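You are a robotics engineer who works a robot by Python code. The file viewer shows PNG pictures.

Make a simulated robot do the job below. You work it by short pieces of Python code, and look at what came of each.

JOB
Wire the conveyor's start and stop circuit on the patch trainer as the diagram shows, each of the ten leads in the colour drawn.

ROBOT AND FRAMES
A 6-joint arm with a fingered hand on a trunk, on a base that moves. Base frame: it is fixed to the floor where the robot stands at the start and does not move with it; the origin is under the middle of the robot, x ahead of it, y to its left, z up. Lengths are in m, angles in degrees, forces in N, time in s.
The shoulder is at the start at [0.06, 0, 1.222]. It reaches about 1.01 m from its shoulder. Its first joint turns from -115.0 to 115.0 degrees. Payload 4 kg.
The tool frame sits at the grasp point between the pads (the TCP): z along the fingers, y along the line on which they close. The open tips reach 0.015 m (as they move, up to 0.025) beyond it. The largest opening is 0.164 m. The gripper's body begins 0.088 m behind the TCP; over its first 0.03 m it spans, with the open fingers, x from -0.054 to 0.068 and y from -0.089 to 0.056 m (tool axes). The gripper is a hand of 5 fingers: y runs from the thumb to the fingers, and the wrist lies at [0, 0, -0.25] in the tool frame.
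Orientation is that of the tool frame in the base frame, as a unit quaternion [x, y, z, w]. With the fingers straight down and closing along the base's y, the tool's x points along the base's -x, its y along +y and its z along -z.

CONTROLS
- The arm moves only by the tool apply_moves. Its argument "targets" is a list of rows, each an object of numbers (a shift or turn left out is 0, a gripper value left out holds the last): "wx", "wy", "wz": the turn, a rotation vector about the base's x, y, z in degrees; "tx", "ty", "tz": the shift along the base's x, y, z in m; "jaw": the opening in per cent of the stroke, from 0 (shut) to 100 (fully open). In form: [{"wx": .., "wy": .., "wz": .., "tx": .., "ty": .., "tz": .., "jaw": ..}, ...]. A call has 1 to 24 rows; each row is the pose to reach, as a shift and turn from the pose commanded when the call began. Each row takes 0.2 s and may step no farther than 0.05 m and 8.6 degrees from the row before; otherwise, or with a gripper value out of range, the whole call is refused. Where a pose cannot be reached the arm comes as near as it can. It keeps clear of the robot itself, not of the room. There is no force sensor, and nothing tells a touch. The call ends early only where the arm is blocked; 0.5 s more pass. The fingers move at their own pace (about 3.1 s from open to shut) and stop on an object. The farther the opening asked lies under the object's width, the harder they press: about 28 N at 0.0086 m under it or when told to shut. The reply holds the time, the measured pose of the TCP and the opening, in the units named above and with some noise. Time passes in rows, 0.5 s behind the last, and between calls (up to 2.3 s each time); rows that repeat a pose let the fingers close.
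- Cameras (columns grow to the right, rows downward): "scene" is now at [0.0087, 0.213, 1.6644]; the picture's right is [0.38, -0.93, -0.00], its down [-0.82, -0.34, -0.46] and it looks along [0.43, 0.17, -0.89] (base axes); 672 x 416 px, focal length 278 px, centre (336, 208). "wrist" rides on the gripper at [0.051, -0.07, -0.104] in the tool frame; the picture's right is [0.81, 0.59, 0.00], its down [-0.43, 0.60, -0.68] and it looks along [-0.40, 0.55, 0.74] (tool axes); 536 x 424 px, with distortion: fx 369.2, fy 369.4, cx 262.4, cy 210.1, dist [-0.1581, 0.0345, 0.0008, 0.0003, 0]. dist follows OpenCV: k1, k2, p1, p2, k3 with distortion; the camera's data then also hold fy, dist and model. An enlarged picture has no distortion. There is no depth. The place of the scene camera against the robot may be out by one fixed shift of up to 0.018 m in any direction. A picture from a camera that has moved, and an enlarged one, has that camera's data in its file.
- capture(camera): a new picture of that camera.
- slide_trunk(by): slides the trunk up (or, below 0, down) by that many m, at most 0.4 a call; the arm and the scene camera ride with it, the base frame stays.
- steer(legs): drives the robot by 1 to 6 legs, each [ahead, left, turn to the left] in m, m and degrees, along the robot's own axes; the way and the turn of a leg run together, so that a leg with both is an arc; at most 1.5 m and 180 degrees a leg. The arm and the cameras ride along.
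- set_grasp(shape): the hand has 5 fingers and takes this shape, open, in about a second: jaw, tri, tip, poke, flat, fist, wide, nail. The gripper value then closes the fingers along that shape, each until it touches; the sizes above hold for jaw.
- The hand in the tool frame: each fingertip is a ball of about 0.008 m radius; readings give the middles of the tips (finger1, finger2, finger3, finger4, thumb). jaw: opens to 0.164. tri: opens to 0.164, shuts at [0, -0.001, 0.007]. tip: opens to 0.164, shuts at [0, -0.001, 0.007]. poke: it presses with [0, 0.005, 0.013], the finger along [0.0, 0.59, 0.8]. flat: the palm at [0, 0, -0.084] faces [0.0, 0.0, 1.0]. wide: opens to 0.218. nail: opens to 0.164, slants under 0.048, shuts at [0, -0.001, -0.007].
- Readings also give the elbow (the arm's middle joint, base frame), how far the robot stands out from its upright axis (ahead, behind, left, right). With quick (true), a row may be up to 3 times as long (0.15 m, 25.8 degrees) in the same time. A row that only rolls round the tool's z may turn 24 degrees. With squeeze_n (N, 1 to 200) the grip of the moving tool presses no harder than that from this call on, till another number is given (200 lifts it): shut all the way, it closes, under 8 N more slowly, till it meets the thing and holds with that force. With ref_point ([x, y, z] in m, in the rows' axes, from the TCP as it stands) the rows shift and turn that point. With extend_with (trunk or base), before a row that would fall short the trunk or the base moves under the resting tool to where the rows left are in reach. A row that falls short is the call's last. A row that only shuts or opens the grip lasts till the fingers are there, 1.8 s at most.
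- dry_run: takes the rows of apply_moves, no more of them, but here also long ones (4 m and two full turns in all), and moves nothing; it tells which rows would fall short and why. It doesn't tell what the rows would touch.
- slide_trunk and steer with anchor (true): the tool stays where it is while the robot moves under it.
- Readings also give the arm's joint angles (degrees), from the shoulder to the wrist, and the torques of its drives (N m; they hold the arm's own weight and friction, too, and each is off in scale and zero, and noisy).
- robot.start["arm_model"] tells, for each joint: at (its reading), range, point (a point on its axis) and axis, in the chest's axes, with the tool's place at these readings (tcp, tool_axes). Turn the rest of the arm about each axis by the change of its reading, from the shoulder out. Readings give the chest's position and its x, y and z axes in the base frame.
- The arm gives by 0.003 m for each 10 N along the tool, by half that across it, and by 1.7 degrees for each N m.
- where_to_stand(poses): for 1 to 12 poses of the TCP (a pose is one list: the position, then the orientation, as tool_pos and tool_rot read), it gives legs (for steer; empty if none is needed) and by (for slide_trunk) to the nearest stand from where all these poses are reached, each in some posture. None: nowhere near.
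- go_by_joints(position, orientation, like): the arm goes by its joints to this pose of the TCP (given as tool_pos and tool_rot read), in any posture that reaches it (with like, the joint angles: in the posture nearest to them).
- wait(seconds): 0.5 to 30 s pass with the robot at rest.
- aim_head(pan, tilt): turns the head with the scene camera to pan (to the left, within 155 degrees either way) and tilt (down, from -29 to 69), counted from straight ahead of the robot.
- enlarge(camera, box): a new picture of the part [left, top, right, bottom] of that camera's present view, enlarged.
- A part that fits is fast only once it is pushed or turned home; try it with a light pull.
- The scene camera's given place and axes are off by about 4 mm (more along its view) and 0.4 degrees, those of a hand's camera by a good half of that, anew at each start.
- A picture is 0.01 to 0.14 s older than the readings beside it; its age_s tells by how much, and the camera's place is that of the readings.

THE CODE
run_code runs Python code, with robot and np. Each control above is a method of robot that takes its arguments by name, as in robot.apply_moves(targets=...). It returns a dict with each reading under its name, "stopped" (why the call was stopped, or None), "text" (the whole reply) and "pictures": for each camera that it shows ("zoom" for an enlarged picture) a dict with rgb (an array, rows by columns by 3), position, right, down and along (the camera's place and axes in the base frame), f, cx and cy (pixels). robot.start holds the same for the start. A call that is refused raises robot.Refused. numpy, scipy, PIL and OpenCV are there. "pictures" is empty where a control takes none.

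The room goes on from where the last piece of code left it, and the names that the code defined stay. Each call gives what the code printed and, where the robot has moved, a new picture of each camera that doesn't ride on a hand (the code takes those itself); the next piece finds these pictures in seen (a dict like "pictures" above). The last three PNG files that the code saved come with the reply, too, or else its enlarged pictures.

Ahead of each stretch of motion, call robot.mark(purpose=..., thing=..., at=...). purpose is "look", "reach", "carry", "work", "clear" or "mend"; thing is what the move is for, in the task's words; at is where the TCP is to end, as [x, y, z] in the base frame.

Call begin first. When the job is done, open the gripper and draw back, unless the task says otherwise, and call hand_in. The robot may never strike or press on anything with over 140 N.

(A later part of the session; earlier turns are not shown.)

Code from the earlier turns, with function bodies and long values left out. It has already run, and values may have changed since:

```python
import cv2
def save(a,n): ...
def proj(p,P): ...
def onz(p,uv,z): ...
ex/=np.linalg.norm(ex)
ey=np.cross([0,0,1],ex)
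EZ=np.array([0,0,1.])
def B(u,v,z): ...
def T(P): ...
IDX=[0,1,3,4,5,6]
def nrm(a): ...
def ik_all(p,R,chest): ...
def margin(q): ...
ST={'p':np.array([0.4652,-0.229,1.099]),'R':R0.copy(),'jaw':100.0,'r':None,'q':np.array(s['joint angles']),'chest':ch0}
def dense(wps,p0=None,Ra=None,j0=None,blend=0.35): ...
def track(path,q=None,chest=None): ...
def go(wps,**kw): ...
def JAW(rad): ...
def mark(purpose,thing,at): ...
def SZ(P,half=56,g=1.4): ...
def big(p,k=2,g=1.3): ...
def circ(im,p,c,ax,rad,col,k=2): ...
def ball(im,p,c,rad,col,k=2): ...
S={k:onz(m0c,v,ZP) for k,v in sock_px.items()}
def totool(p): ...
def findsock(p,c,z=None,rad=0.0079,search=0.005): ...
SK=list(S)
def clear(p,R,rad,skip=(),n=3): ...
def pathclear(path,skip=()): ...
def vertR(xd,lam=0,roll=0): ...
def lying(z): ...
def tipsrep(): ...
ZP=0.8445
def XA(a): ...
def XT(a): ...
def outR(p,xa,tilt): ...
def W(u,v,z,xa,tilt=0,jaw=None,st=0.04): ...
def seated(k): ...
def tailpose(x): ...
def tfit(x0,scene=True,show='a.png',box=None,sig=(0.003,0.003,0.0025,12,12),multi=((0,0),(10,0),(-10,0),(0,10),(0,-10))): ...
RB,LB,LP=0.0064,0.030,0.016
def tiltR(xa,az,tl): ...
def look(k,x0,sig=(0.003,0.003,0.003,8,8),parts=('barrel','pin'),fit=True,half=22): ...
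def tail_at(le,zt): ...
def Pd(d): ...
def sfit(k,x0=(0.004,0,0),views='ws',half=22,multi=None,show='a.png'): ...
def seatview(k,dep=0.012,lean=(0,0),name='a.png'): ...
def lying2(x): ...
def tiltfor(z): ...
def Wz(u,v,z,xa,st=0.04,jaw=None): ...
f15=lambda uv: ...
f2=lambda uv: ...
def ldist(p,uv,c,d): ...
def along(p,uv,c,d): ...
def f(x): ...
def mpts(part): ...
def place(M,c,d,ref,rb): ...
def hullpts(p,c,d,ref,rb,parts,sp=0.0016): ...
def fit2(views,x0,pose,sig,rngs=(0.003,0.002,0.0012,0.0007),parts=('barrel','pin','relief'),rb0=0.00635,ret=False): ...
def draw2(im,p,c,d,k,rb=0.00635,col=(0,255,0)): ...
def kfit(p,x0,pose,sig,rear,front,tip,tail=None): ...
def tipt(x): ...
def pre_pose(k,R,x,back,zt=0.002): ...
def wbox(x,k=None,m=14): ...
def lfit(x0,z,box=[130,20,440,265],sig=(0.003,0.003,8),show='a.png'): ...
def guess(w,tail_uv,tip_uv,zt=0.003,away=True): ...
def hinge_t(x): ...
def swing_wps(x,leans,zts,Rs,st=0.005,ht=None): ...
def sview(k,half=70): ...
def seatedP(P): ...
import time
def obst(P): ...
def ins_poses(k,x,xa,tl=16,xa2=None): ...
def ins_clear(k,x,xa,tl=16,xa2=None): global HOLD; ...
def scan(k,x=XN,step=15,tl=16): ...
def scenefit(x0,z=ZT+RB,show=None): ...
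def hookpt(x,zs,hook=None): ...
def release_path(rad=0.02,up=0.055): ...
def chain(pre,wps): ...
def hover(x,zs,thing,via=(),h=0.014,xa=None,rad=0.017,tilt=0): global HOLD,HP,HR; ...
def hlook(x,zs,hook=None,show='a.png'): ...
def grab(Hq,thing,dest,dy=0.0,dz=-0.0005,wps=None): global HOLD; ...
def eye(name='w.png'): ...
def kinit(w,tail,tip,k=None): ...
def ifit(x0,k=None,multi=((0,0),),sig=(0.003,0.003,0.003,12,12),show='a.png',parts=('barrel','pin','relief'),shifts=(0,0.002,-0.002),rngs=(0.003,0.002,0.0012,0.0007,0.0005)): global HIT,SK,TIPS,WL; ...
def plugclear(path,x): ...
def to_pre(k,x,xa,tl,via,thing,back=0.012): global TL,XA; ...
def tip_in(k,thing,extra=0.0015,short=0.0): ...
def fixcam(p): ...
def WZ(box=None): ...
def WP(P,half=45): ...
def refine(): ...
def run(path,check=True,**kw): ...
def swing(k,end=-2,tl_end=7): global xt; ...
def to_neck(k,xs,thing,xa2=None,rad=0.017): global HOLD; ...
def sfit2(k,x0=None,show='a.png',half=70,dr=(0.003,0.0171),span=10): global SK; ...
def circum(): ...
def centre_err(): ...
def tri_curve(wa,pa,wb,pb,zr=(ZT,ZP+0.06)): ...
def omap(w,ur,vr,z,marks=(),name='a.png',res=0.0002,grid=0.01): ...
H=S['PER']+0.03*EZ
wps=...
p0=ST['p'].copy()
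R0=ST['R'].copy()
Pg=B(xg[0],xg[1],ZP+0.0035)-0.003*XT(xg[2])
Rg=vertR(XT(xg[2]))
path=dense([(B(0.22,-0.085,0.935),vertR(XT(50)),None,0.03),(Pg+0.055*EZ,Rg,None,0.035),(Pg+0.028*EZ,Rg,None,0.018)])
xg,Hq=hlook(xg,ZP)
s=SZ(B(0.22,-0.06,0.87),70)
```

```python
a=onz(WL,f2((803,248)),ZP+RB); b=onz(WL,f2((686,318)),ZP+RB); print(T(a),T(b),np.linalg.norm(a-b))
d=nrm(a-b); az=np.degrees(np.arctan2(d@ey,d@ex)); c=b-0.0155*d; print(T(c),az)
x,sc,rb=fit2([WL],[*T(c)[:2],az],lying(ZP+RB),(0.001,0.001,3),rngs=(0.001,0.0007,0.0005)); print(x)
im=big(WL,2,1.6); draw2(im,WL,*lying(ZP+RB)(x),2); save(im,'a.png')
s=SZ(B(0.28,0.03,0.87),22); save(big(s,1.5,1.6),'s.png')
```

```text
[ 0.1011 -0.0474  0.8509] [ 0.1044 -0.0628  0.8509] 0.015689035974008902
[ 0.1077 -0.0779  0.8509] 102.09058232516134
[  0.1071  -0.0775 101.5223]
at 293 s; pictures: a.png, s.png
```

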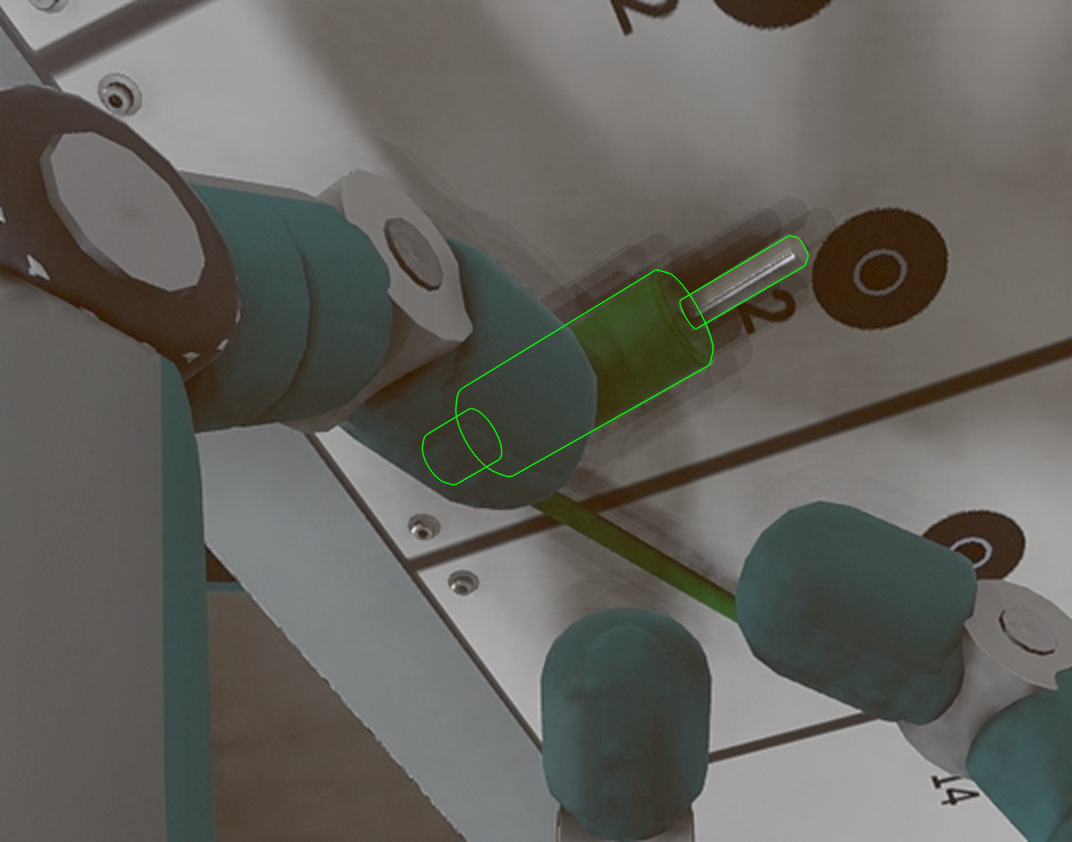

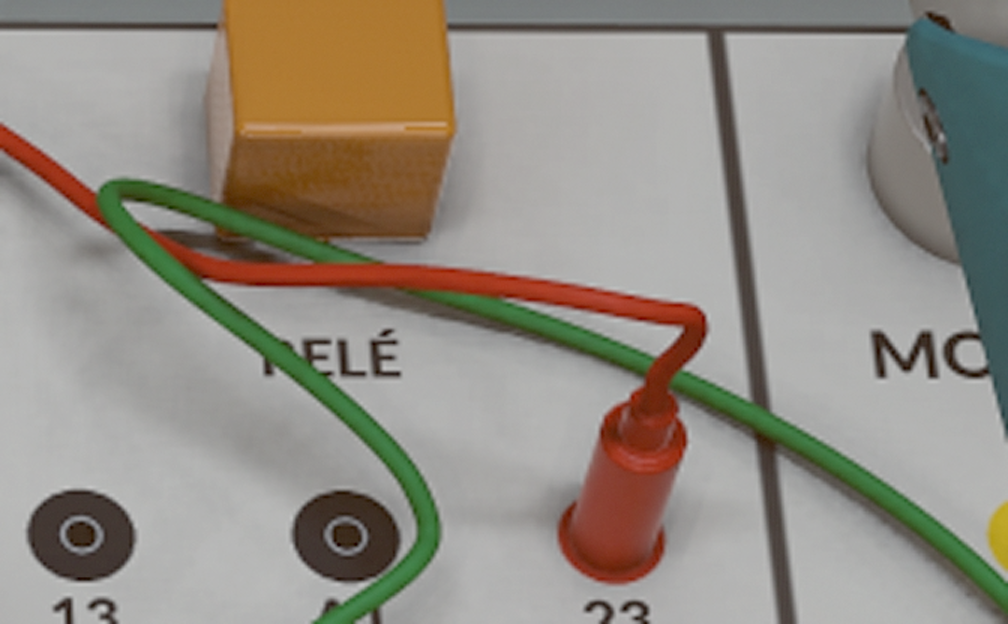

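```python
xg=x; Rg=vertR(XT(xg[2])); off=ST['p']-ST['pm']; off[2]=0; Pg=B(xg[0],xg[1],ZP+0.0035)-0.002*XT(xg[2])+off
mark('reach','green lead, second plug',Pg)
run(dense([(Pg+0.012*EZ,Rg,None,0.012),(Pg,Rg,None,0.006)])+[(Pg,Rg,0)],squeeze_n=5); HOLD=True; tipsrep()
mark('carry','green lead, second plug',B(0.035,-0.065,ZP+0.004))
go([(Pg+0.01*EZ,Rg,0,0.005),(Pg+0.045*EZ+0.005*ex,Rg,0,0.014)]); tipsrep(); w=eye()
wps=[W(0.17,-0.03,1.02,125,4,0,0.04),W(0.26,0.04,1.20,150,18,0,0.045),W(0.27,0.03,1.32,165,32,0,0.04),W(0.17,-0.08,1.31,175,38,0,0.04),W(0.07,-0.17,1.22,180,32,0,0.04),W(0.03,-0.19,1.10,180,16,0,0.035),W(0.04,-0.15,0.98,172,2,0,0.03),W(0.045,-0.085,0.90,170,0,0,0.025)]
path=dense(wps); qs,mx,mg=track(path); H=S['PER']+0.03*EZ; print(len(path),mx,mg,pathclear(path),[round(np.linalg.norm(w_[0]-H),3) for w_ in wps]); print(np.round(qs[::4][:,IDX]).astype(int))
```

```text
t 295.4 err mm [ 2.4  0.3 -1.4] deg 0.29 w 0.0109 q [-29  38 124   0  17 108]
tips r [119.5  14.7  12.  118.5  14.8] az [ -18.    55.2  126.9 -161.7  -91.2] z [-11.5  -6.7  -8.1 -11.2  -6.5] tcp [ 0.1082 -0.0785  0.8466] tq [-1.06, -24.39, -0.1, -4.11]
t 297.4 err mm [ 1.1  2.1 -2.9] deg 0.25 w 0.0096 q [-28  31 126   0  22 107]
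tips r [ 99.2  13.8  13.5 102.   13.6] az [ -18.2   59.   125.7 -162.3  -90.8] z [ 3.6 -7.8 -7.7  1.5 -6.7] tcp [ 0.1118 -0.0768  0.8901] tq [-0.85, -24.04, -0.13, -5.12]
32 8.777844478851478 -19.53887168957177 [((0.0405, 'box', 'tip54'), 31), ((0.0479, 'plug +24R', 'tip-18'), 0)] [np.float64(0.248), np.float64(0.364), np.float64(0.47), np.float64(0.476), np.float64(0.461), np.float64(0.415), np.float64(0.346), np.float64(0.319)]
[[-26  26 127   0  26  99]
 [-15   8 126  -2  39  66]
 [ -6  -6 119  -1  47  35]
 [ -8 -24 124   2  46  19]
 [-28 -38 139   0  43  31]
 [-44 -28 145  -1  37  45]
 [-46  -2 140   0  32  49]
 [-41  20 129   0  29  49]]
at 297 s; pictures: scene, w.png
```

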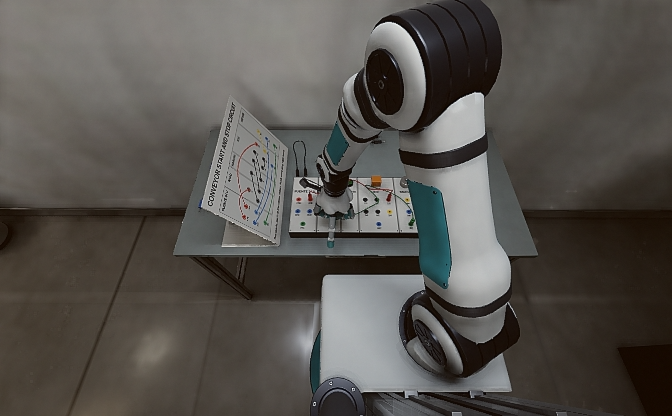

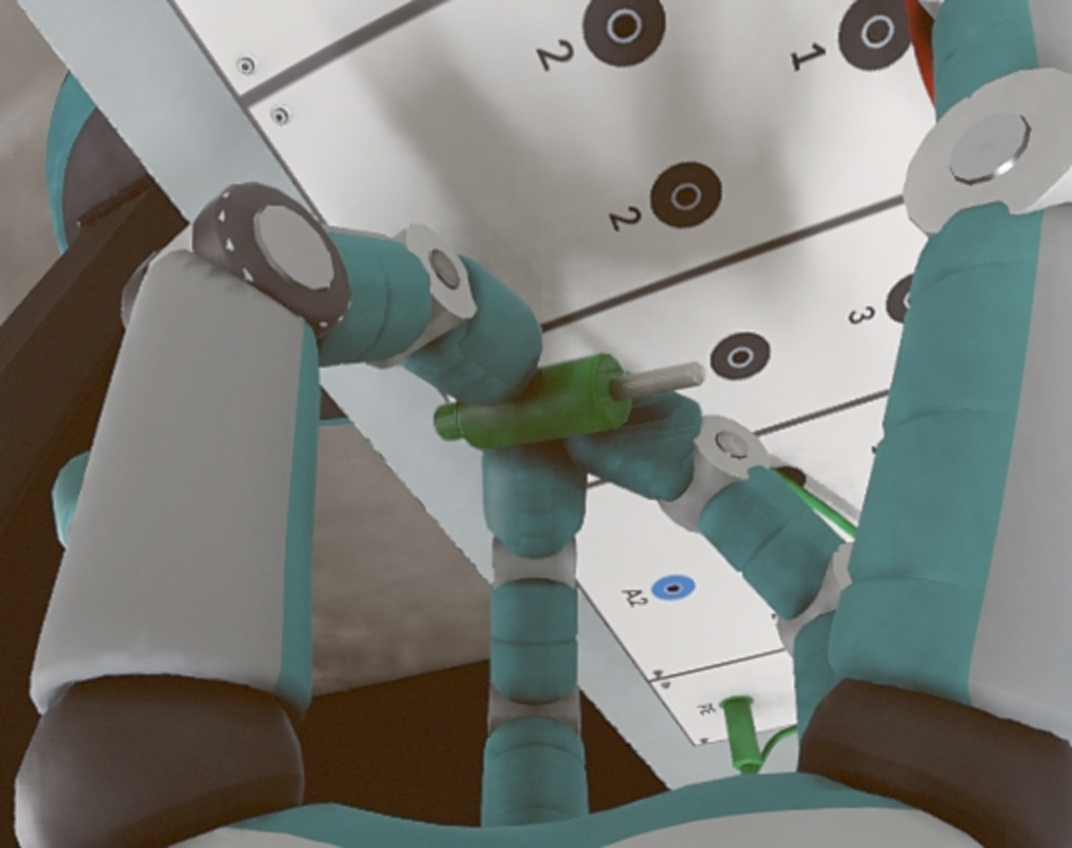

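```python
def Wb(u,v,z,xa,st=0.04,jaw=None,tmax=40):
    p=B(u,v,z); best=max([(min(max([margin(q) for q in ik_all(p,outR(p,xa,t),ST['chest'])]+[-99]),12)-0.02*abs(t),t) for t in range(-10,tmax+1,2)])
    return (p,outR(p,xa,best[1]),jaw,st)
pts=[(0.17,-0.02,1.02,125,0.04),(0.26,0.06,1.18,150,0.045),(0.27,0.07,1.29,165,0.04),(0.14,0.0,1.285,175,0.04),(0.02,-0.12,1.20,180,0.04),(-0.01,-0.18,1.09,178,0.035),(0.02,-0.16,0.98,172,0.03),(0.04,-0.085,0.90,170,0.025)]
wps=[Wb(*p) for p in pts]; print([round(np.degrees(np.arccos(-w_[1][2,2]))) for w_ in wps])
path=dense(wps); qs,mx,mg=track(path); print(len(path),mx,mg,pathclear(path),[round(float(np.linalg.norm(w_[0]-H)),3) for w_ in wps]); print(np.round(qs[::4][:,IDX]).astype(int))
```

```text
[0, 0, 12, 10, 0, 0, 0, 0]
32 9.350380509899608 12.781386552450854 [((0.0405, 'box', 'tip54'), 31), ((0.0465, 'plug +24R', 'tip-18'), 0)] [0.251, 0.354, 0.454, 0.475, 0.474, 0.441, 0.367, 0.324]
[[-25  27 126   0  27  98]
 [-14  14 118   0  48  63]
 [ -5   9 102   0  66  32]
 [-11  -1 103   0  68  22]
 [-29  -4 110  -1  68  33]
 [-45   1 118   0  62  45]
 [-49   9 127   0  44  53]
 [-42  22 127   0  31  51]]
at 297 s; pictures: none, as the robot has not moved
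```

```python
run(path); tipsrep(); w=eye(); s=SZ(B(0.2,-0.06,0.85),80); save(big(s,1.6,1.6),'s.png')
```

```text
t 305.2 err mm [-0.8  0.  -2.1] deg 0.27 w 0.0095 q [-37  33 121   0  26  48]
tips r [ 99.2  13.4  13.9 102.   13.6] az [ -18.2   56.5  121.2 -162.3  -90.8] z [ 3.6 -6.3 -7.3  1.5 -6.7] tcp [ 0.0392 -0.085   0.8979] tq [-0.62, -26.7, -0.26, -5.52]
at 305 s; pictures: scene, w.png, s.png
```

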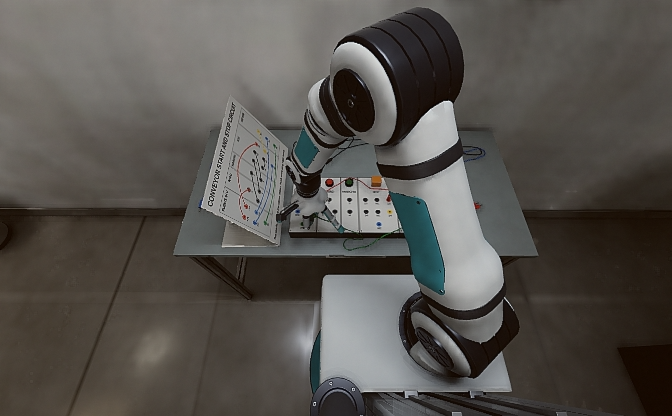

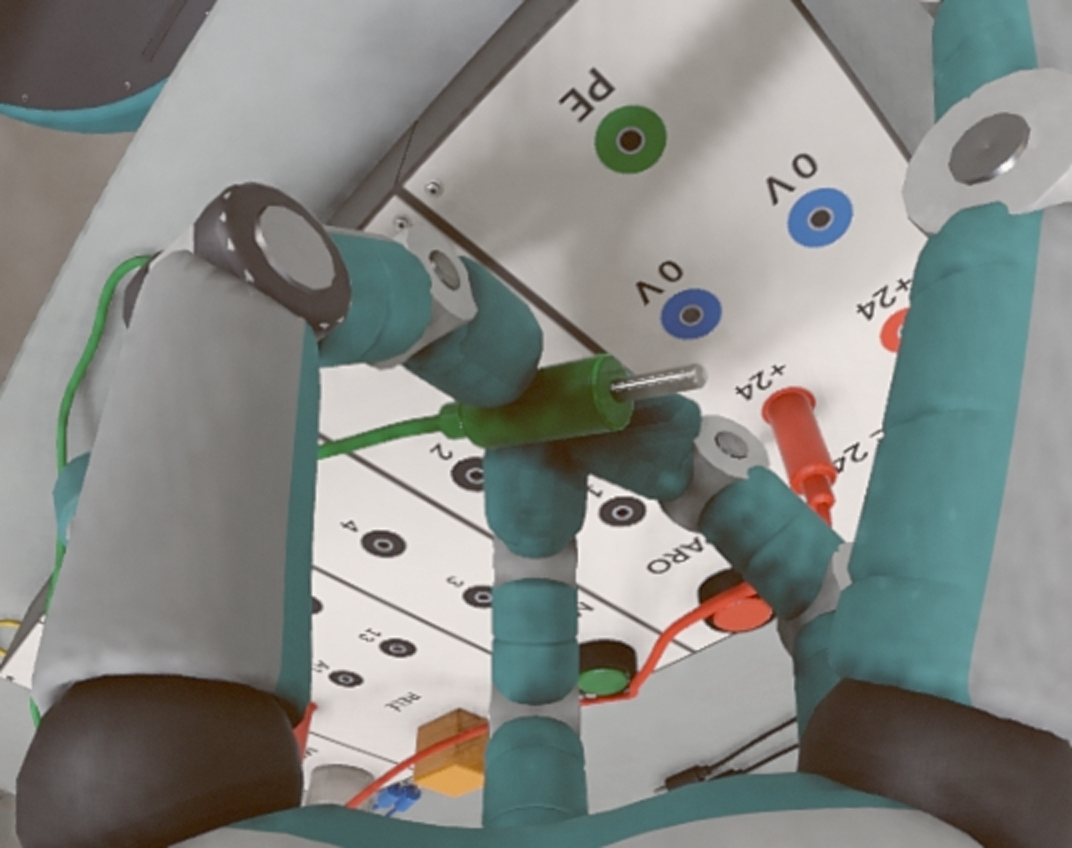

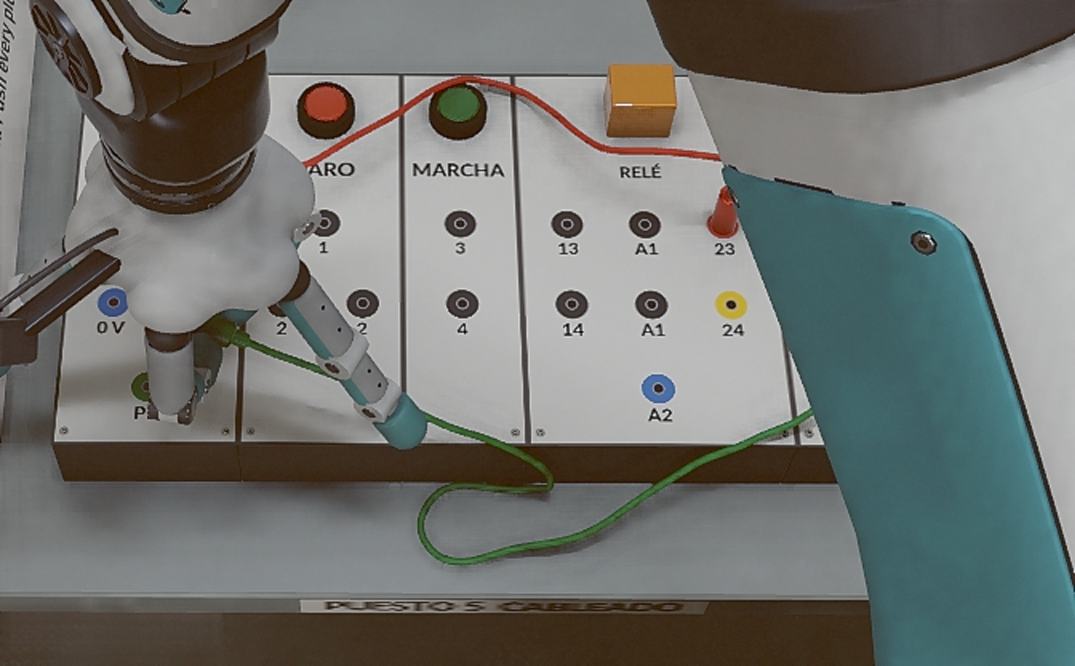

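```python
R0=vertR(XT(176)); Pl=B(0.028,-0.066,ZP+0.005); print(clear(Pl+0.04*ex,R0,0.017,skip=('box',)))
mark('carry','green lead, second plug',Pl)
run(dense([(Pl+0.014*EZ+0.004*ex,R0,0,0.016),(Pl,R0,0,0.006)])+[(Pl,R0,JAW(0.0215))]); HOLD=False
t=T(ST['pm']); xg=lfit([t[0]-0.002,t[1],172],ZP+RB,sig=(0.003,0.003,10))
```

```text
[(0.0108, 'plug +24R', 'f54'), (0.0345, 'bench', 'tip54'), (0.0517, 'card', 'tip-18')]
t 307.6 err mm [ 1.3 -0.4 -0.5] deg 0.46 w 0.0283 q [-36  42 115   0  23  41]
plug [  0.0293  -0.0689 160.2286] sc 0.48 rb 6.45 rear in tool [-15.   -6.5  -2. ] tcp [ 0.0293 -0.0664  0.849 ]
at 308 s; pictures: scene, a.png
```

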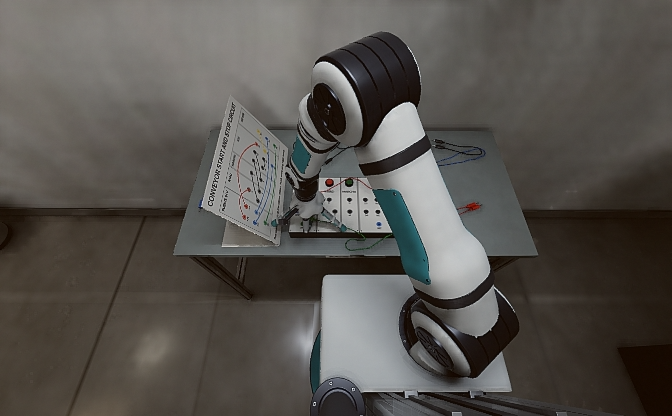

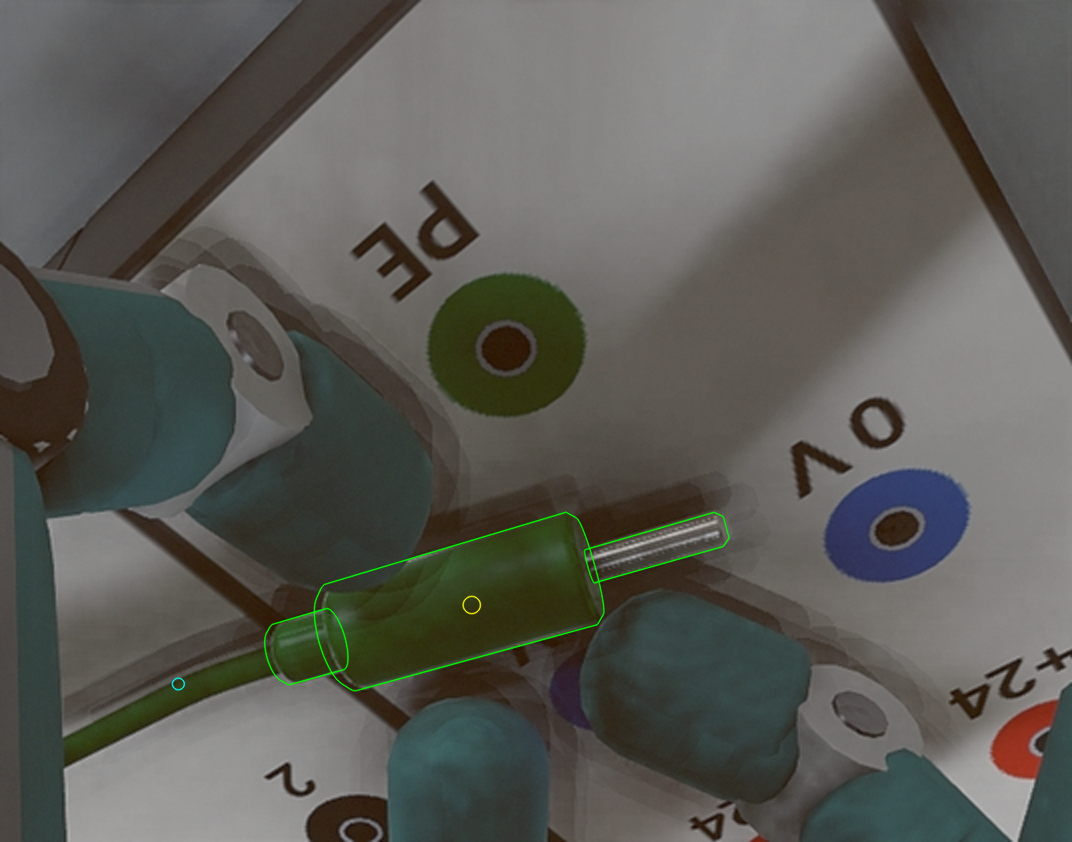

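```python
w=WZ([130,20,440,265]); c,d=lying(ZP+RB)(xg); rear=c-0.0153*d
q1=onz(w,f2((178,692)),ZP+0.004); q2=onz(w,f2((66,750)),ZP+0.002); dd=nrm((q1-q2)*[1,1,0]); print(T(q1),T(q2),np.linalg.norm(q1-rear),np.degrees(np.arctan2(dd@ey,dd@ex)))
Hq=q1-(0.0265-np.linalg.norm(q1-rear))*dd; Hq[2]=ZP+0.003; off=ST['p']-ST['pm']; off[2]=0; R0=vertR(XT(167))
mark('reach','green lead, cord behind the second plug',Hq)
go([((Hq+off+ST['p'])/2+0.003*EZ-0.001*ey,R0,JAW(0.0215),0.012),(Hq+off+0.002*EZ,R0,JAW(0.017),0.012)])
xg,Hq2=hlook(xg,ZP,0.0265)
```

```text
[ 0.0664 -0.0788  0.8485] [ 0.0878 -0.0802  0.8465] 0.02330732643273727 176.27318029681624
t 308.9 err mm [-1.  -0.4 -1.2] deg 0.15 w 0.0216 q [-33  39 121   0  20  47]
plug [  0.0294  -0.0702 155.3894] sc 0.32 hook in tool [-2.  -8.3  0.8]
at 309 s; pictures: scene, a.png
```

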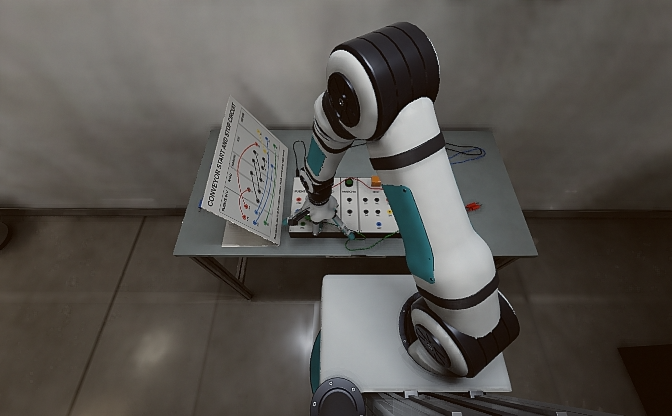

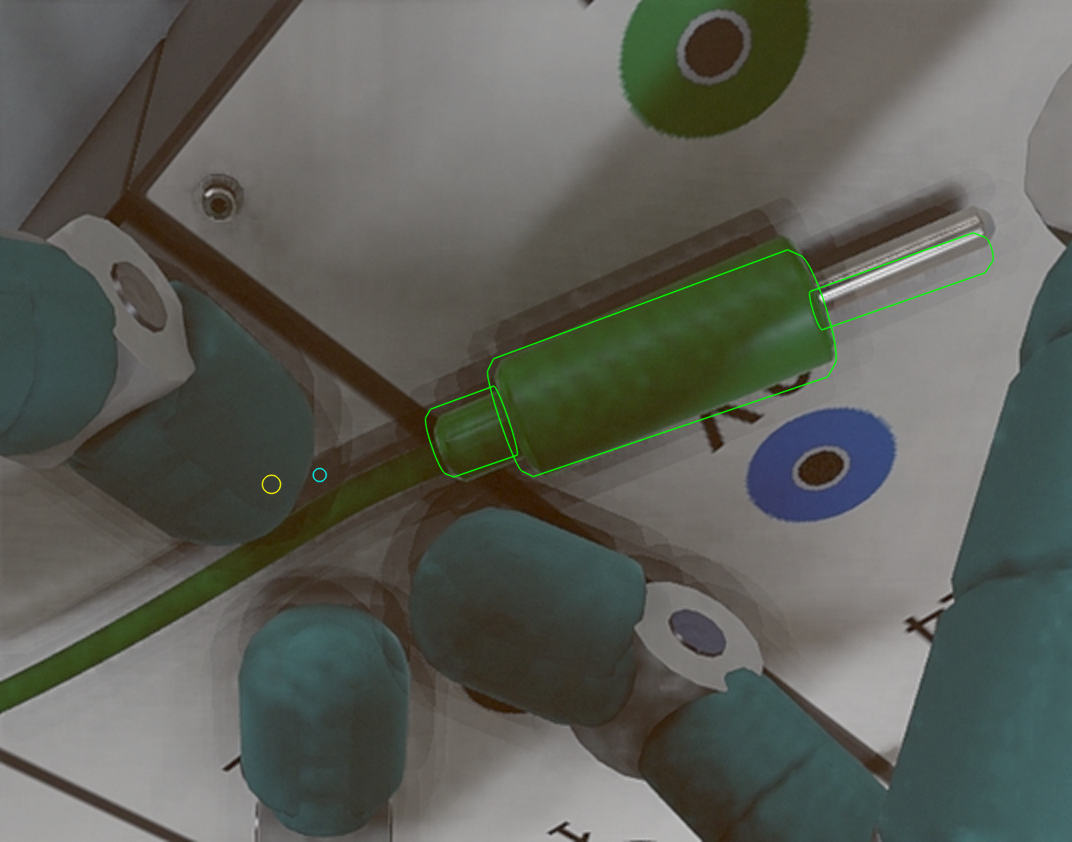

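```python
R0=ST['R'].copy(); p0=ST['p']-0.0012*EZ+R0@np.array([-0.0005,-0.001,0])
run([(p0,R0,JAW(0.017)),(p0,R0,0)],squeeze_n=5); HOLD=True; tipsrep()
mark('carry','green lead, second plug',S['PEL']+0.06*EZ)
go([(p0+0.012*EZ,R0,0,0.006),(p0+0.04*EZ,R0,0,0.016),(B(0.06,-0.075,ZP+0.085),tiltR(178,-18,8),0,0.02)])
w=eye(); xt=ifit([0.018,-0.004,0.011,31,-16],multi=((0,0),(-12,0),(10,0),(0,-10)),sig=(0.004,0.004,0.004,15,15),shifts=(0,0.003,-0.003),rngs=(0.004,0.003,0.002,0.0012,0.0007,0.0005))
scan('PEL',xt,step=15,tl=18)
```

```text
t 310.6 err mm [-0.9 -0.   0. ] deg 0.15 w 0.0 q [-33  39 121   0  20  47]
tips r [114.9   6.3   7.3 116.1   9.3] az [ -17.9   38.   134.4 -162.2  -94.9] z [-7.1 -4.7 -3.6 -9.2 -5.6] tcp [ 0.0677 -0.0797  0.8483] tq [-1.18, -24.96, -0.21, -3.14]
t 312.6 err mm [1.9 0.7 0.1] deg 0.32 w 0.0 q [-38  29 120 -13  34  52]
tail [16.9 -8.1  1.5] droop,az [ 28.5 -14. ] sc 0.57 rb 6.47 lean 53.4 dir -168
PEL xa 45 plug dir 59 (0.0031, 'box', 'tip-18', 0) margin -4
PEL xa 75 plug dir 89 (0.0031, 'box', 'tip-18', 0) margin 27
PEL xa 90 plug dir 104 (0.0031, 'box', 'tip-18', 0) margin 30
PEL xa 105 plug dir 119 (0.0031, 'box', 'tip-18', 0) margin 30
PEL xa 120 plug dir 134 (0.0031, 'box', 'tip-18', 0) margin 29
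PEL xa 135 plug dir 149 (0.0031, 'box', 'tip-18', 0) margin 29
PEL xa 150 plug dir 164 (0.0031, 'box', 'tip-18', 0) margin 29
PEL xa 165 plug dir 179 (0.0031, 'box', 'tip-18', 0) margin 30
PEL xa 180 plug dir 194 (0.0031, 'box', 'tip-18', 0) margin 30
PEL xa 195 plug dir 209 (0.0031, 'box', 'tip-18', 0) margin 30
PEL xa 210 plug dir 224 (0.0031, 'box', 'tip-18', 0) margin 30
PEL xa 225 plug dir 239 (0.0031, 'box', 'tip-18', 0) margin 30
PEL xa 240 plug dir 254 (0.0037, 'box', 'tip-18', 0) margin 29
PEL xa 255 plug dir 269 (0.0039, 'box', 'tip-18', 0) margin 27
PEL xa 300 plug dir 314 (0.0031, 'box', 'tip-18', 0) margin 26
PEL xa 315 plug dir 329 (0.0031, 'box', 'tip-18', 0) margin 26
PEL xa 330 plug dir 344 (0.0031, 'box', 'tip-18', 0) margin 26
at 313 s; pictures: scene, w.png, a.png
```

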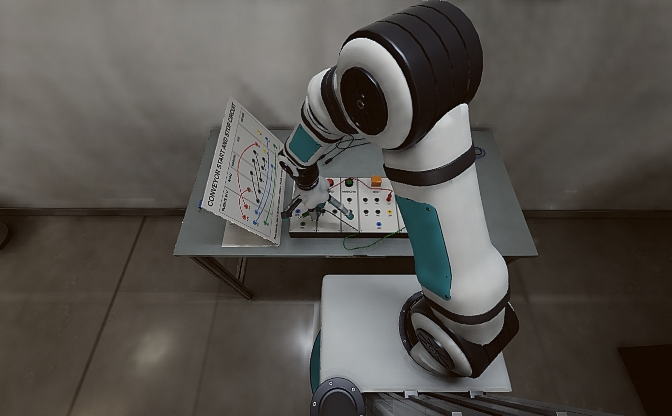

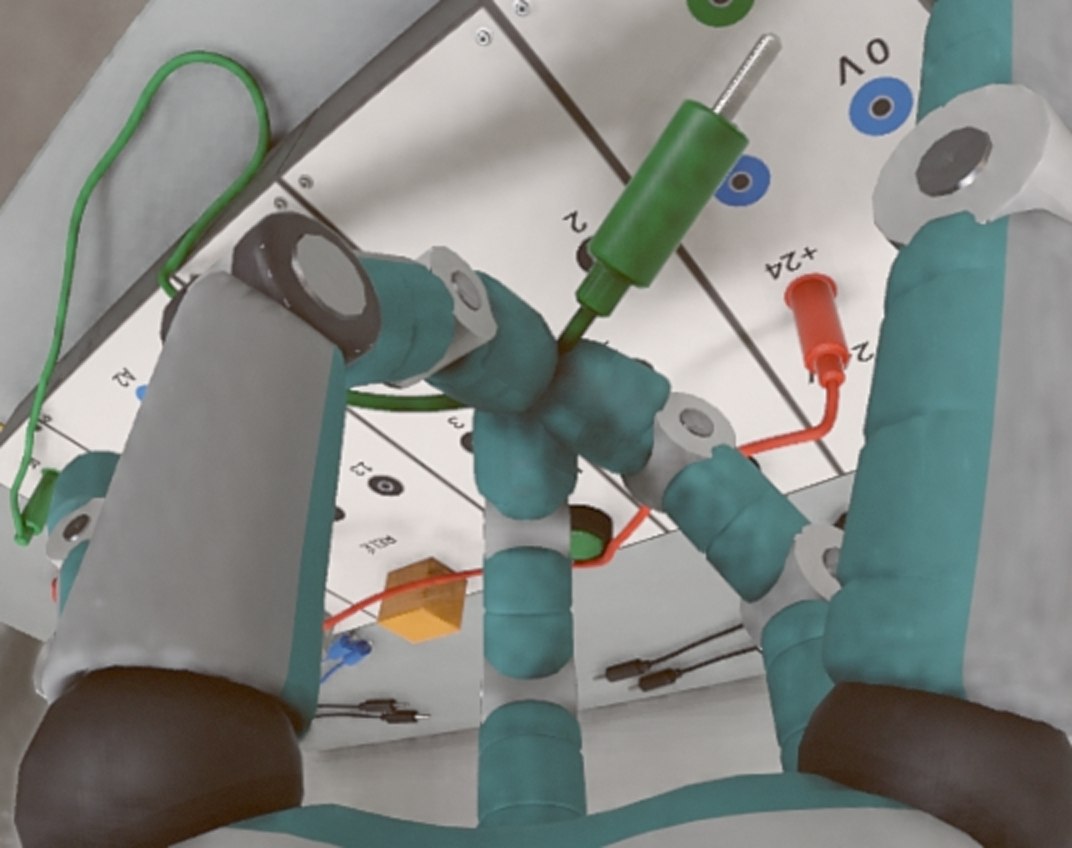

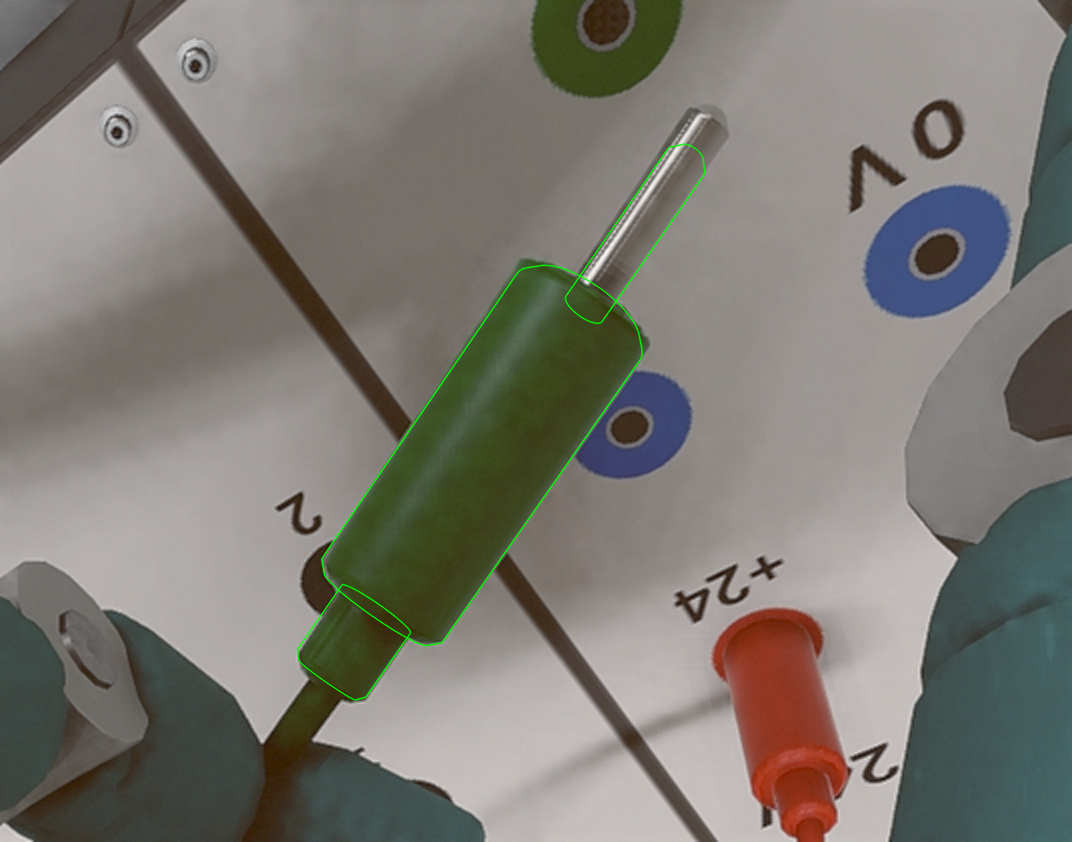

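```python
def kinit(w,tail,tip):
    """fit with the pin's end and the neck's end pinned to picked pixels (2x picture)"""
    wt=totool(w) if np.linalg.norm(w['position'])>0.5 else w; best=None
    for zt in(-0.002,0.002,0.006,0.010):
      for away in(True,False):
        g=guess(wt,f2(tail),f2(tip),zt,away)
        if g[3]<-5: continue
        wz=totool(WZ(wbox(g))); x,sc,rb=fit2([wz],g,tailpose,(0.003,0.003,0.003,8,8),rngs=(0.001,0.0007,0.0005)); c,d=tailpose(x)
        e=np.linalg.norm(proj(wt,c+0.0307*d)-f2(tip)); sc-=0.02*e
        if best is None or sc>best[1]: best=(x,sc,e)
    print('kinit',np.round(1000*best[0][:3],1),np.round(best[0][3:],1),'%.2f px %.1f'%best[1:]); return best[0]
xt=kinit(w,(596,304),(771,39)); xt=ifit(xt,shifts=(0,),rngs=(0.0007,0.0005))
for tl in(22,28):
    for xa in(180,195,210,225,240): print(tl,xa,ins_clear('PEL',xt,xa,tl))
```

```text
kinit [15.8 -6.   5. ] [ 16.9 -19.6] 0.50 px 2.4
tail [15.8 -6.   5. ] droop,az [ 16.5 -19.7] sc 0.55 rb 6.46 lean 65.4 dir -162
22 180 ((-0.0045, 'box', 'tip-18', 0), 30)
22 195 ((-0.0045, 'box', 'tip-18', 0), 30)
22 210 ((-0.0045, 'box', 'tip-18', 0), 30)
22 225 ((-0.0045, 'box', 'tip-18', 0), 28)
22 240 ((-0.0045, 'box', 'tip-18', 0), 26)
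28 180 ((-0.0077, 'box', 'tip-18', 0), 30)
28 195 ((-0.0077, 'box', 'tip-18', 0), 30)
28 210 ((-0.0077, 'box', 'tip-18', 0), 29)
28 225 ((-0.0077, 'box', 'tip-18', 0), 27)
28 240 ((-0.0077, 'box', 'tip-18', 0), 24)
at 313 s; pictures: a.png
```

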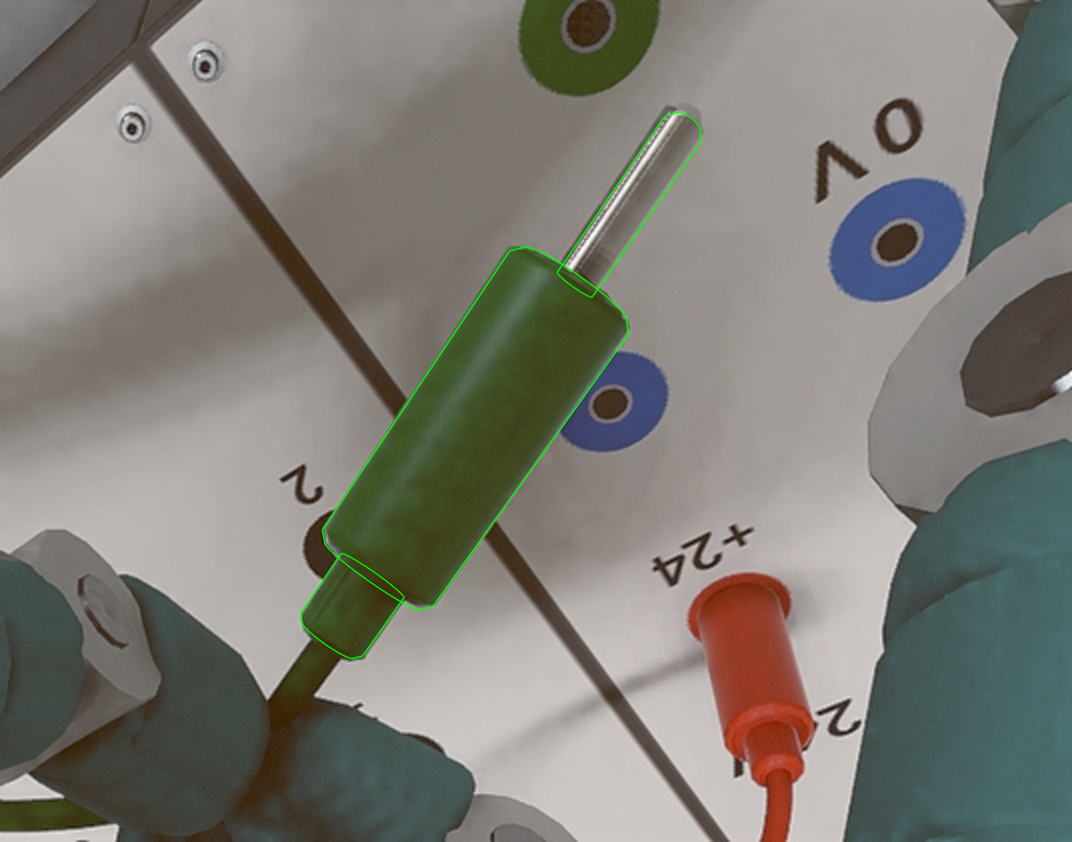

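```python
tipsrep()
for tl in(14,16,18): print(tl,ins_clear('PEL',xt,195,tl))
TAZ=-19; XA,TL=195,15.5; R1=tiltR(XA,TAZ,TL); P1=pre_pose('PEL',R1,xt,0.012)
path=dense([(P1+0.02*EZ,tiltR(190,TAZ,14),0,0.02),(P1,R1,0,0.012)]); print(pathclear(path),plugclear(path,xt))
mark('carry','green lead, second plug',P1); run(path)
xt=ifit(xt,'PEL',multi=((0,0),(-4,0)),shifts=(0,0.001,-0.001),rngs=(0.002,0.0012,0.0007,0.0005))
```

```text
tips r [106.7   6.    6.6 102.1   9.3] az [ -18.1   40.9  139.3 -162.3  -94.9] z [-1.5 -3.1 -3.   1.4 -5.6] tcp [ 0.0619 -0.0743  0.9296] tq [-0.27, -24.86, -0.1, -6.55]
14 ((-0.0003, 'box', 'tip-18', 0), 30)
16 ((-0.0013, 'box', 'tip-18', 0), 30)
18 ((-0.0024, 'box', 'tip-18', 0), 30)
[((0.0105, 'box', 'tip-18'), 3), ((0.0219, 'box', 'tip-18'), 2)] [(0.0106, 'box', 3), (0.0215, 'box', 2)]
t 314.0 err mm [ 1.1 -0.5  1.1] deg 0.22 w 0.0 q [-42  36 118 -30  32  54]
tail [16.3 -9.1  1. ] droop,az [ 13.1 -20.1] sc 0.34 rb 6.70 lean 61.3 dir -145
 sock off [-0.8 -0.5] r 7.99 ok 0.82 | tip-sock [ -0.  -10.2  19.8] ray hit-sock [ 0.  -0.6] tcp-sock [50.  28.3 50.6]
at 314 s; pictures: scene, a.png
```

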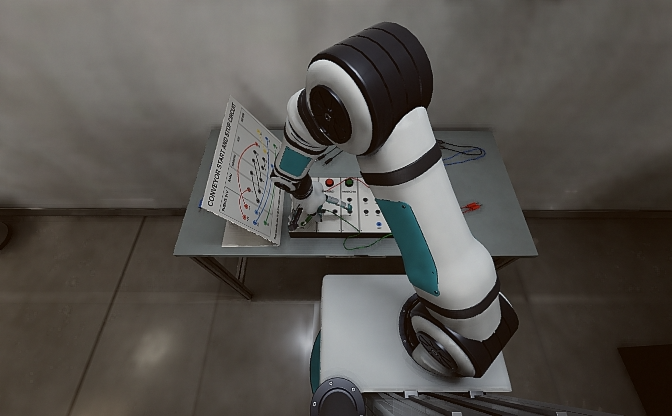

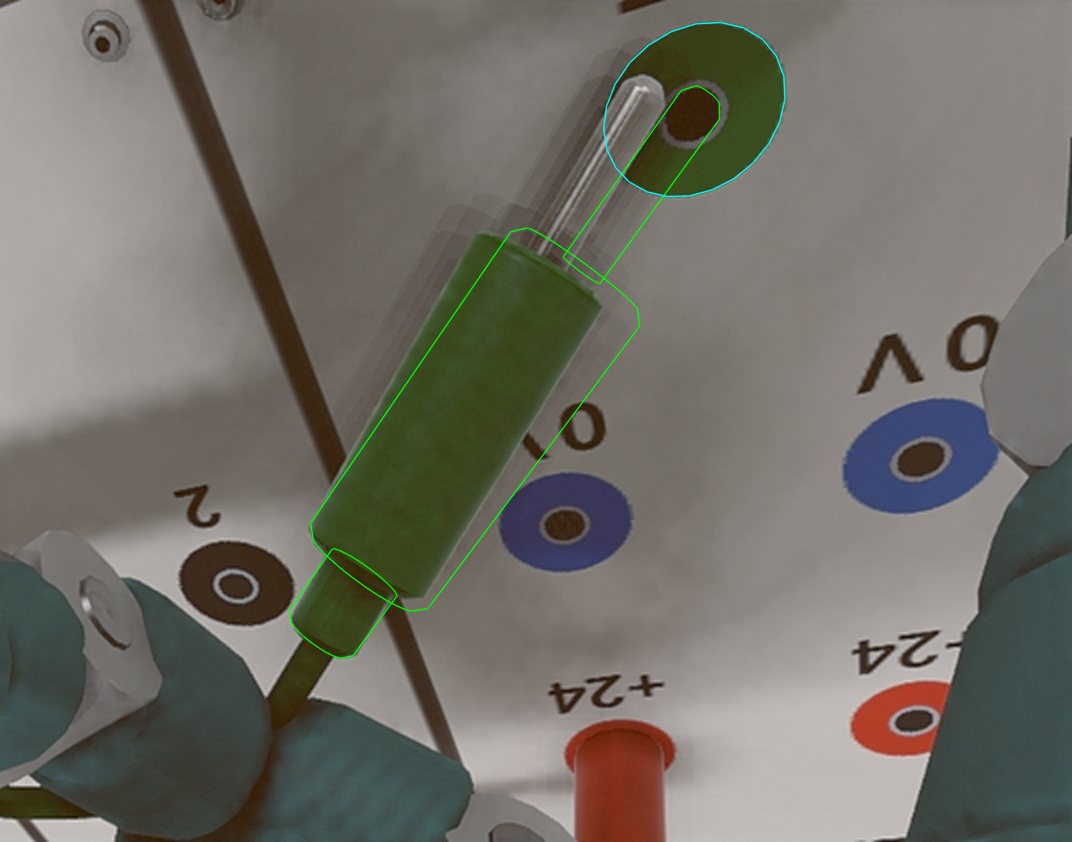

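```python
def coarse(wt,x0,parts,daz=10,ddr=10,dsh=0.004,top=5):
    im=cv2.GaussianBlur(np.sqrt(wt['rgb'].astype(np.float32)),(0,0),1.6); out=[]
    for dr in np.arange(-ddr,ddr+.1,5):
        xi=np.array(x0,float); xi[3]+=dr; c,d=tailpose(xi); ref=nrm(c-wt['position']); hp,pxm=hullpts(wt,c,d,ref,0.00635,parts,sp=0.002)
        A=np.array([h[0] for h in hp]);Bq=np.array([h[1] for h in hp]);f=np.array([h[2] for h in hp])[:,None];N=np.array([h[3] for h in hp])
        for az in np.arange(-daz,daz+.1,1.25):
            for sh in np.arange(-dsh,dsh+1e-6,0.001):
                for la in(-0.001,0,0.001):
                    y=xi.copy(); y[4]+=az; d=tailpose(y)[1]; y[:3]+=sh*d+la*nrm(np.cross(d,ref))+np.radians(az)*0.01*np.array([-d[1],d[0],0]); c,d=tailpose(y)
                    q=proj(wt,place(A,c,d,ref,0.00635)*(1-f)+place(Bq,c,d,ref,0.00635)*f); uv=np.r_[q+N*0.0006*pxm,q-N*0.0006*pxm]
                    iu=np.clip(np.round(uv).astype(int),0,[im.shape[1]-1,im.shape[0]-1]); v=im[iu[:,1],iu[:,0]]; n=len(q)
                    out.append((np.sqrt(np.minimum(np.linalg.norm(v[:n]-v[n:],axis=1),4)).mean(),y))
    out.sort(key=lambda t:-t[0]); res=[]
    for s_,y in out:
        if all(abs(y[3]-z[3])>1 or abs(y[4]-z[4])>3 or np.linalg.norm(y[:3]-z[:3])>0.0025 for z in res): res.append(y)
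        if len(res)>=top: break
    return res
def ifit(x0,k=None,show='a.png',parts=('barrel','pin','relief'),daz=10,ddr=10,dsh=0.004):
    """plug in hand from the wrist camera; with k also the socket"""
    global SK,WL,HIT,TIPS
    w=WZ(wbox(x0,k,m=18)); wt=totool(w); WL=w
    x,sc,rb=max([fit2([wt],y,tailpose,(0.003,0.003,0.003,8,8),rngs=(0.0012,0.0008,0.0005),parts=parts) for y in coarse(wt,x0,parts,daz,ddr,dsh,top=6)],key=lambda r:r[1])
    c,d=tailpose(x); im=big(w,2,1.7); draw2(im,wt,c,d,2,rb); dw=ST['Rm']@d
    print('tail',np.round(1000*x[:3],1),'droop,az',np.round(x[3:],1),'sc %.2f rb %.2f'%(sc,rb*1000),'lean %.1f dir %.0f'%(np.degrees(np.arccos(-dw[2])),np.degrees(np.arctan2(dw@ey,dw@ex))))
    if k:
        P,rad,e,ok=findsock(w,S[k]); SK=P; circ(im,w,P,EZ,0.008,(0,255,255),2); tw=ST['pm']+ST['Rm']@tipt(x); o=np.array(w['position']); hit=o+(tw-o)*(ZP+0.0015-o[2])/(tw-o)[2]; HIT=hit; TIPS=tw
        print(' sock off',np.round(1000*(T(P)-T(S[k]))[:2],1),'r %.2f ok %.2f'%(rad*1000,ok),'| tip-sock',np.round(1000*(T(tw)-T(P)),1),'ray hit-sock',np.round(1000*(T(hit)-T(P))[:2],1),'tcp-sock',np.round(1000*(T(ST['pm'])-T(P)),1))
    if show: save(im,show)
    return x
t0=time.time(); xt=ifit([0.0158,-0.006,0.005,16.5,-19.7],'PEL'); print(time.time()-t0); tipsrep()
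```

```text
tail [15.3 -6.2  5.3] droop,az [ 10.6 -26.6] sc 0.54 rb 6.19 lean 64.0 dir -138
 sock off [-0.8 -0.5] r 7.99 ok 0.82 | tip-sock [  3.8 -11.8  18.3] ray hit-sock [ 4.4 -3.3] tcp-sock [50.  28.3 50.6]
7.015319347381592
tips r [101.4   6.7   6.6  99.2   8.2] az [ -18.1   42.   139.3 -162.3  -92.8] z [ 1.4 -4.3 -3.   2.7 -4.2] tcp [ 0.0577 -0.0598  0.8951] tq [-0.66, -28.01, -0.4, -5.11]
at 314 s; pictures: a.png
```

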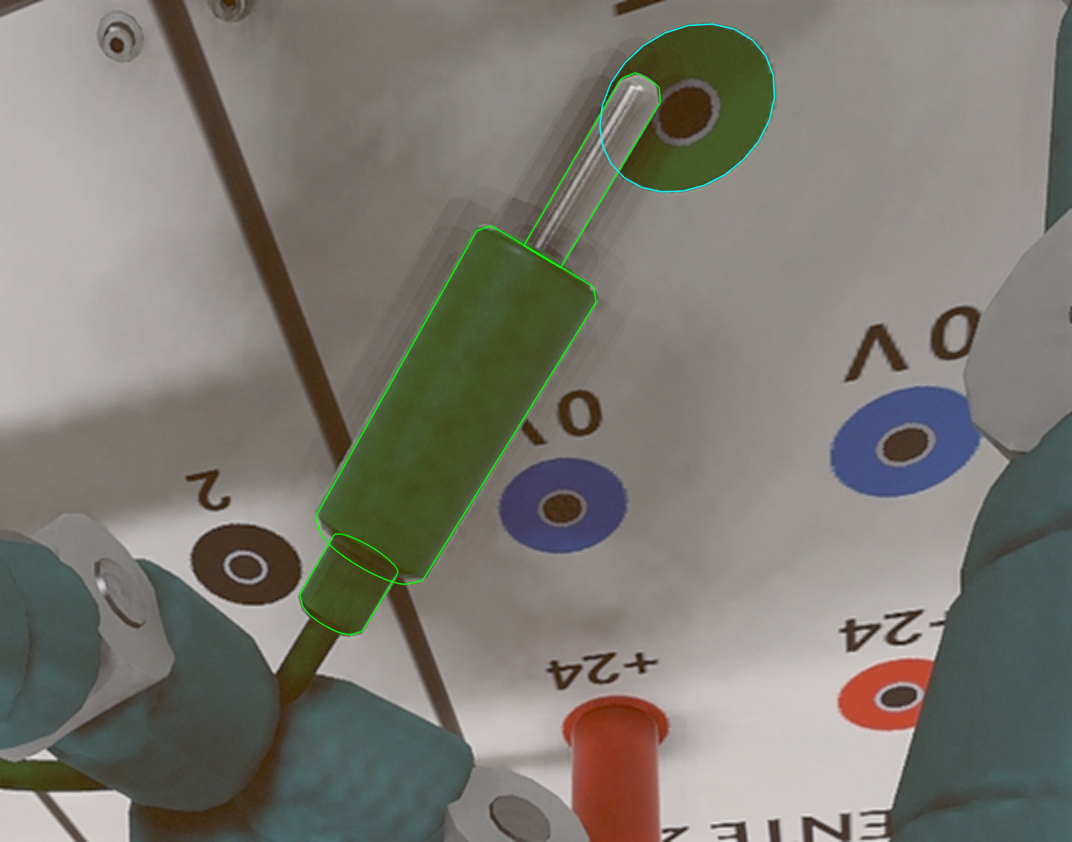

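```python
R0=vertR(XT(176)); Pl=B(0.066,-0.066,ZP+0.0035)
mark('mend','green lead, grip the cord farther back',Pl)
run(dense([(Pl+0.022*EZ,R0,0,0.018),(Pl,R0,0,0.008)])+[(Pl,R0,JAW(0.017))]); HOLD=False
c,d=tailpose(xt); cw=T(ST['pm']+ST['Rm']@c)
def lsearch(w,x0,z,du=0.005,da=12):
    im=cv2.GaussianBlur(np.sqrt(w['rgb'].astype(np.float32)),(0,0),1.6); c,d=lying(z)(x0); ref=nrm(c-w['position']); hp,pxm=hullpts(w,c,d,ref,0.00635,('barrel','pin','relief'),sp=0.002); out=[]
    A=np.array([h[0] for h in hp]);Bq=np.array([h[1] for h in hp]);f=np.array([h[2] for h in hp])[:,None];N=np.array([h[3] for h in hp])
    for a in np.arange(-da,da+.1,2):
        for i in np.arange(-du,du+1e-6,0.0008):
            for j in np.arange(-du,du+1e-6,0.0008):
                y=np.array(x0)+[i,j,a]; c,d=lying(z)(y); q=proj(w,place(A,c,d,ref,0.00635)*(1-f)+place(Bq,c,d,ref,0.00635)*f); uv=np.r_[q+N*0.0007*pxm,q-N*0.0007*pxm]
                iu=np.clip(np.round(uv).astype(int),0,[im.shape[1]-1,im.shape[0]-1]); v=im[iu[:,1],iu[:,0]]; n=len(q); out.append((np.sqrt(np.minimum(np.linalg.norm(v[:n]-v[n:],axis=1),4)).mean(),y))
    out.sort(key=lambda t:-t[0])
    return max([fit2([w],y,lying(z),(0.002,0.002,4),rngs=(0.0012,0.0008,0.0005)) for _,y in out[:12:3]],key=lambda r:r[1])
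def hlook(x,zs,hook=None,show='a.png',du=0.005,da=12):
    z=zs+RB; w=WP(B(x[0],x[1],z)-0.018*XT(x[2]),150); x,sc,rb=lsearch(w,x,z,du,da); c,d=lying(z)(x); Hq=hookpt(x,zs,hook)
    im=big(w,2,1.8); draw2(im,w,c,d,2,rb); ball(im,w,Hq,0.001,(255,255,0)); ball(im,w,np.r_[ST['pm'][:2],zs+0.003],0.0007,(255,0,255))
    if show: save(im,show)
    print('plug',np.round(x,4),'sc %.2f'%sc,'hook in tool',np.round(1000*ST['Rm'].T@(Hq-ST['pm']),1),'rear in tool',np.round(1000*ST['Rm'].T@(c-0.0153*d-ST['pm']),1)); globals()['WL']=w
    return x,Hq
xg,Hq=hlook([cw[0],cw[1],200],ZP,0.030,du=0.006)
```

```text
t 316.7 err mm [ 1.4  0.4 -0.7] deg 0.24 w 0.019 q [-32  40 119   0  21  36]
plug [  0.0287  -0.0809 190.4641] sc 0.50 hook in tool [-6.4 -6.5 -0.2] rear in tool [ 22.6 -14.1  -3.5]
at 317 s; pictures: scene, a.png
```

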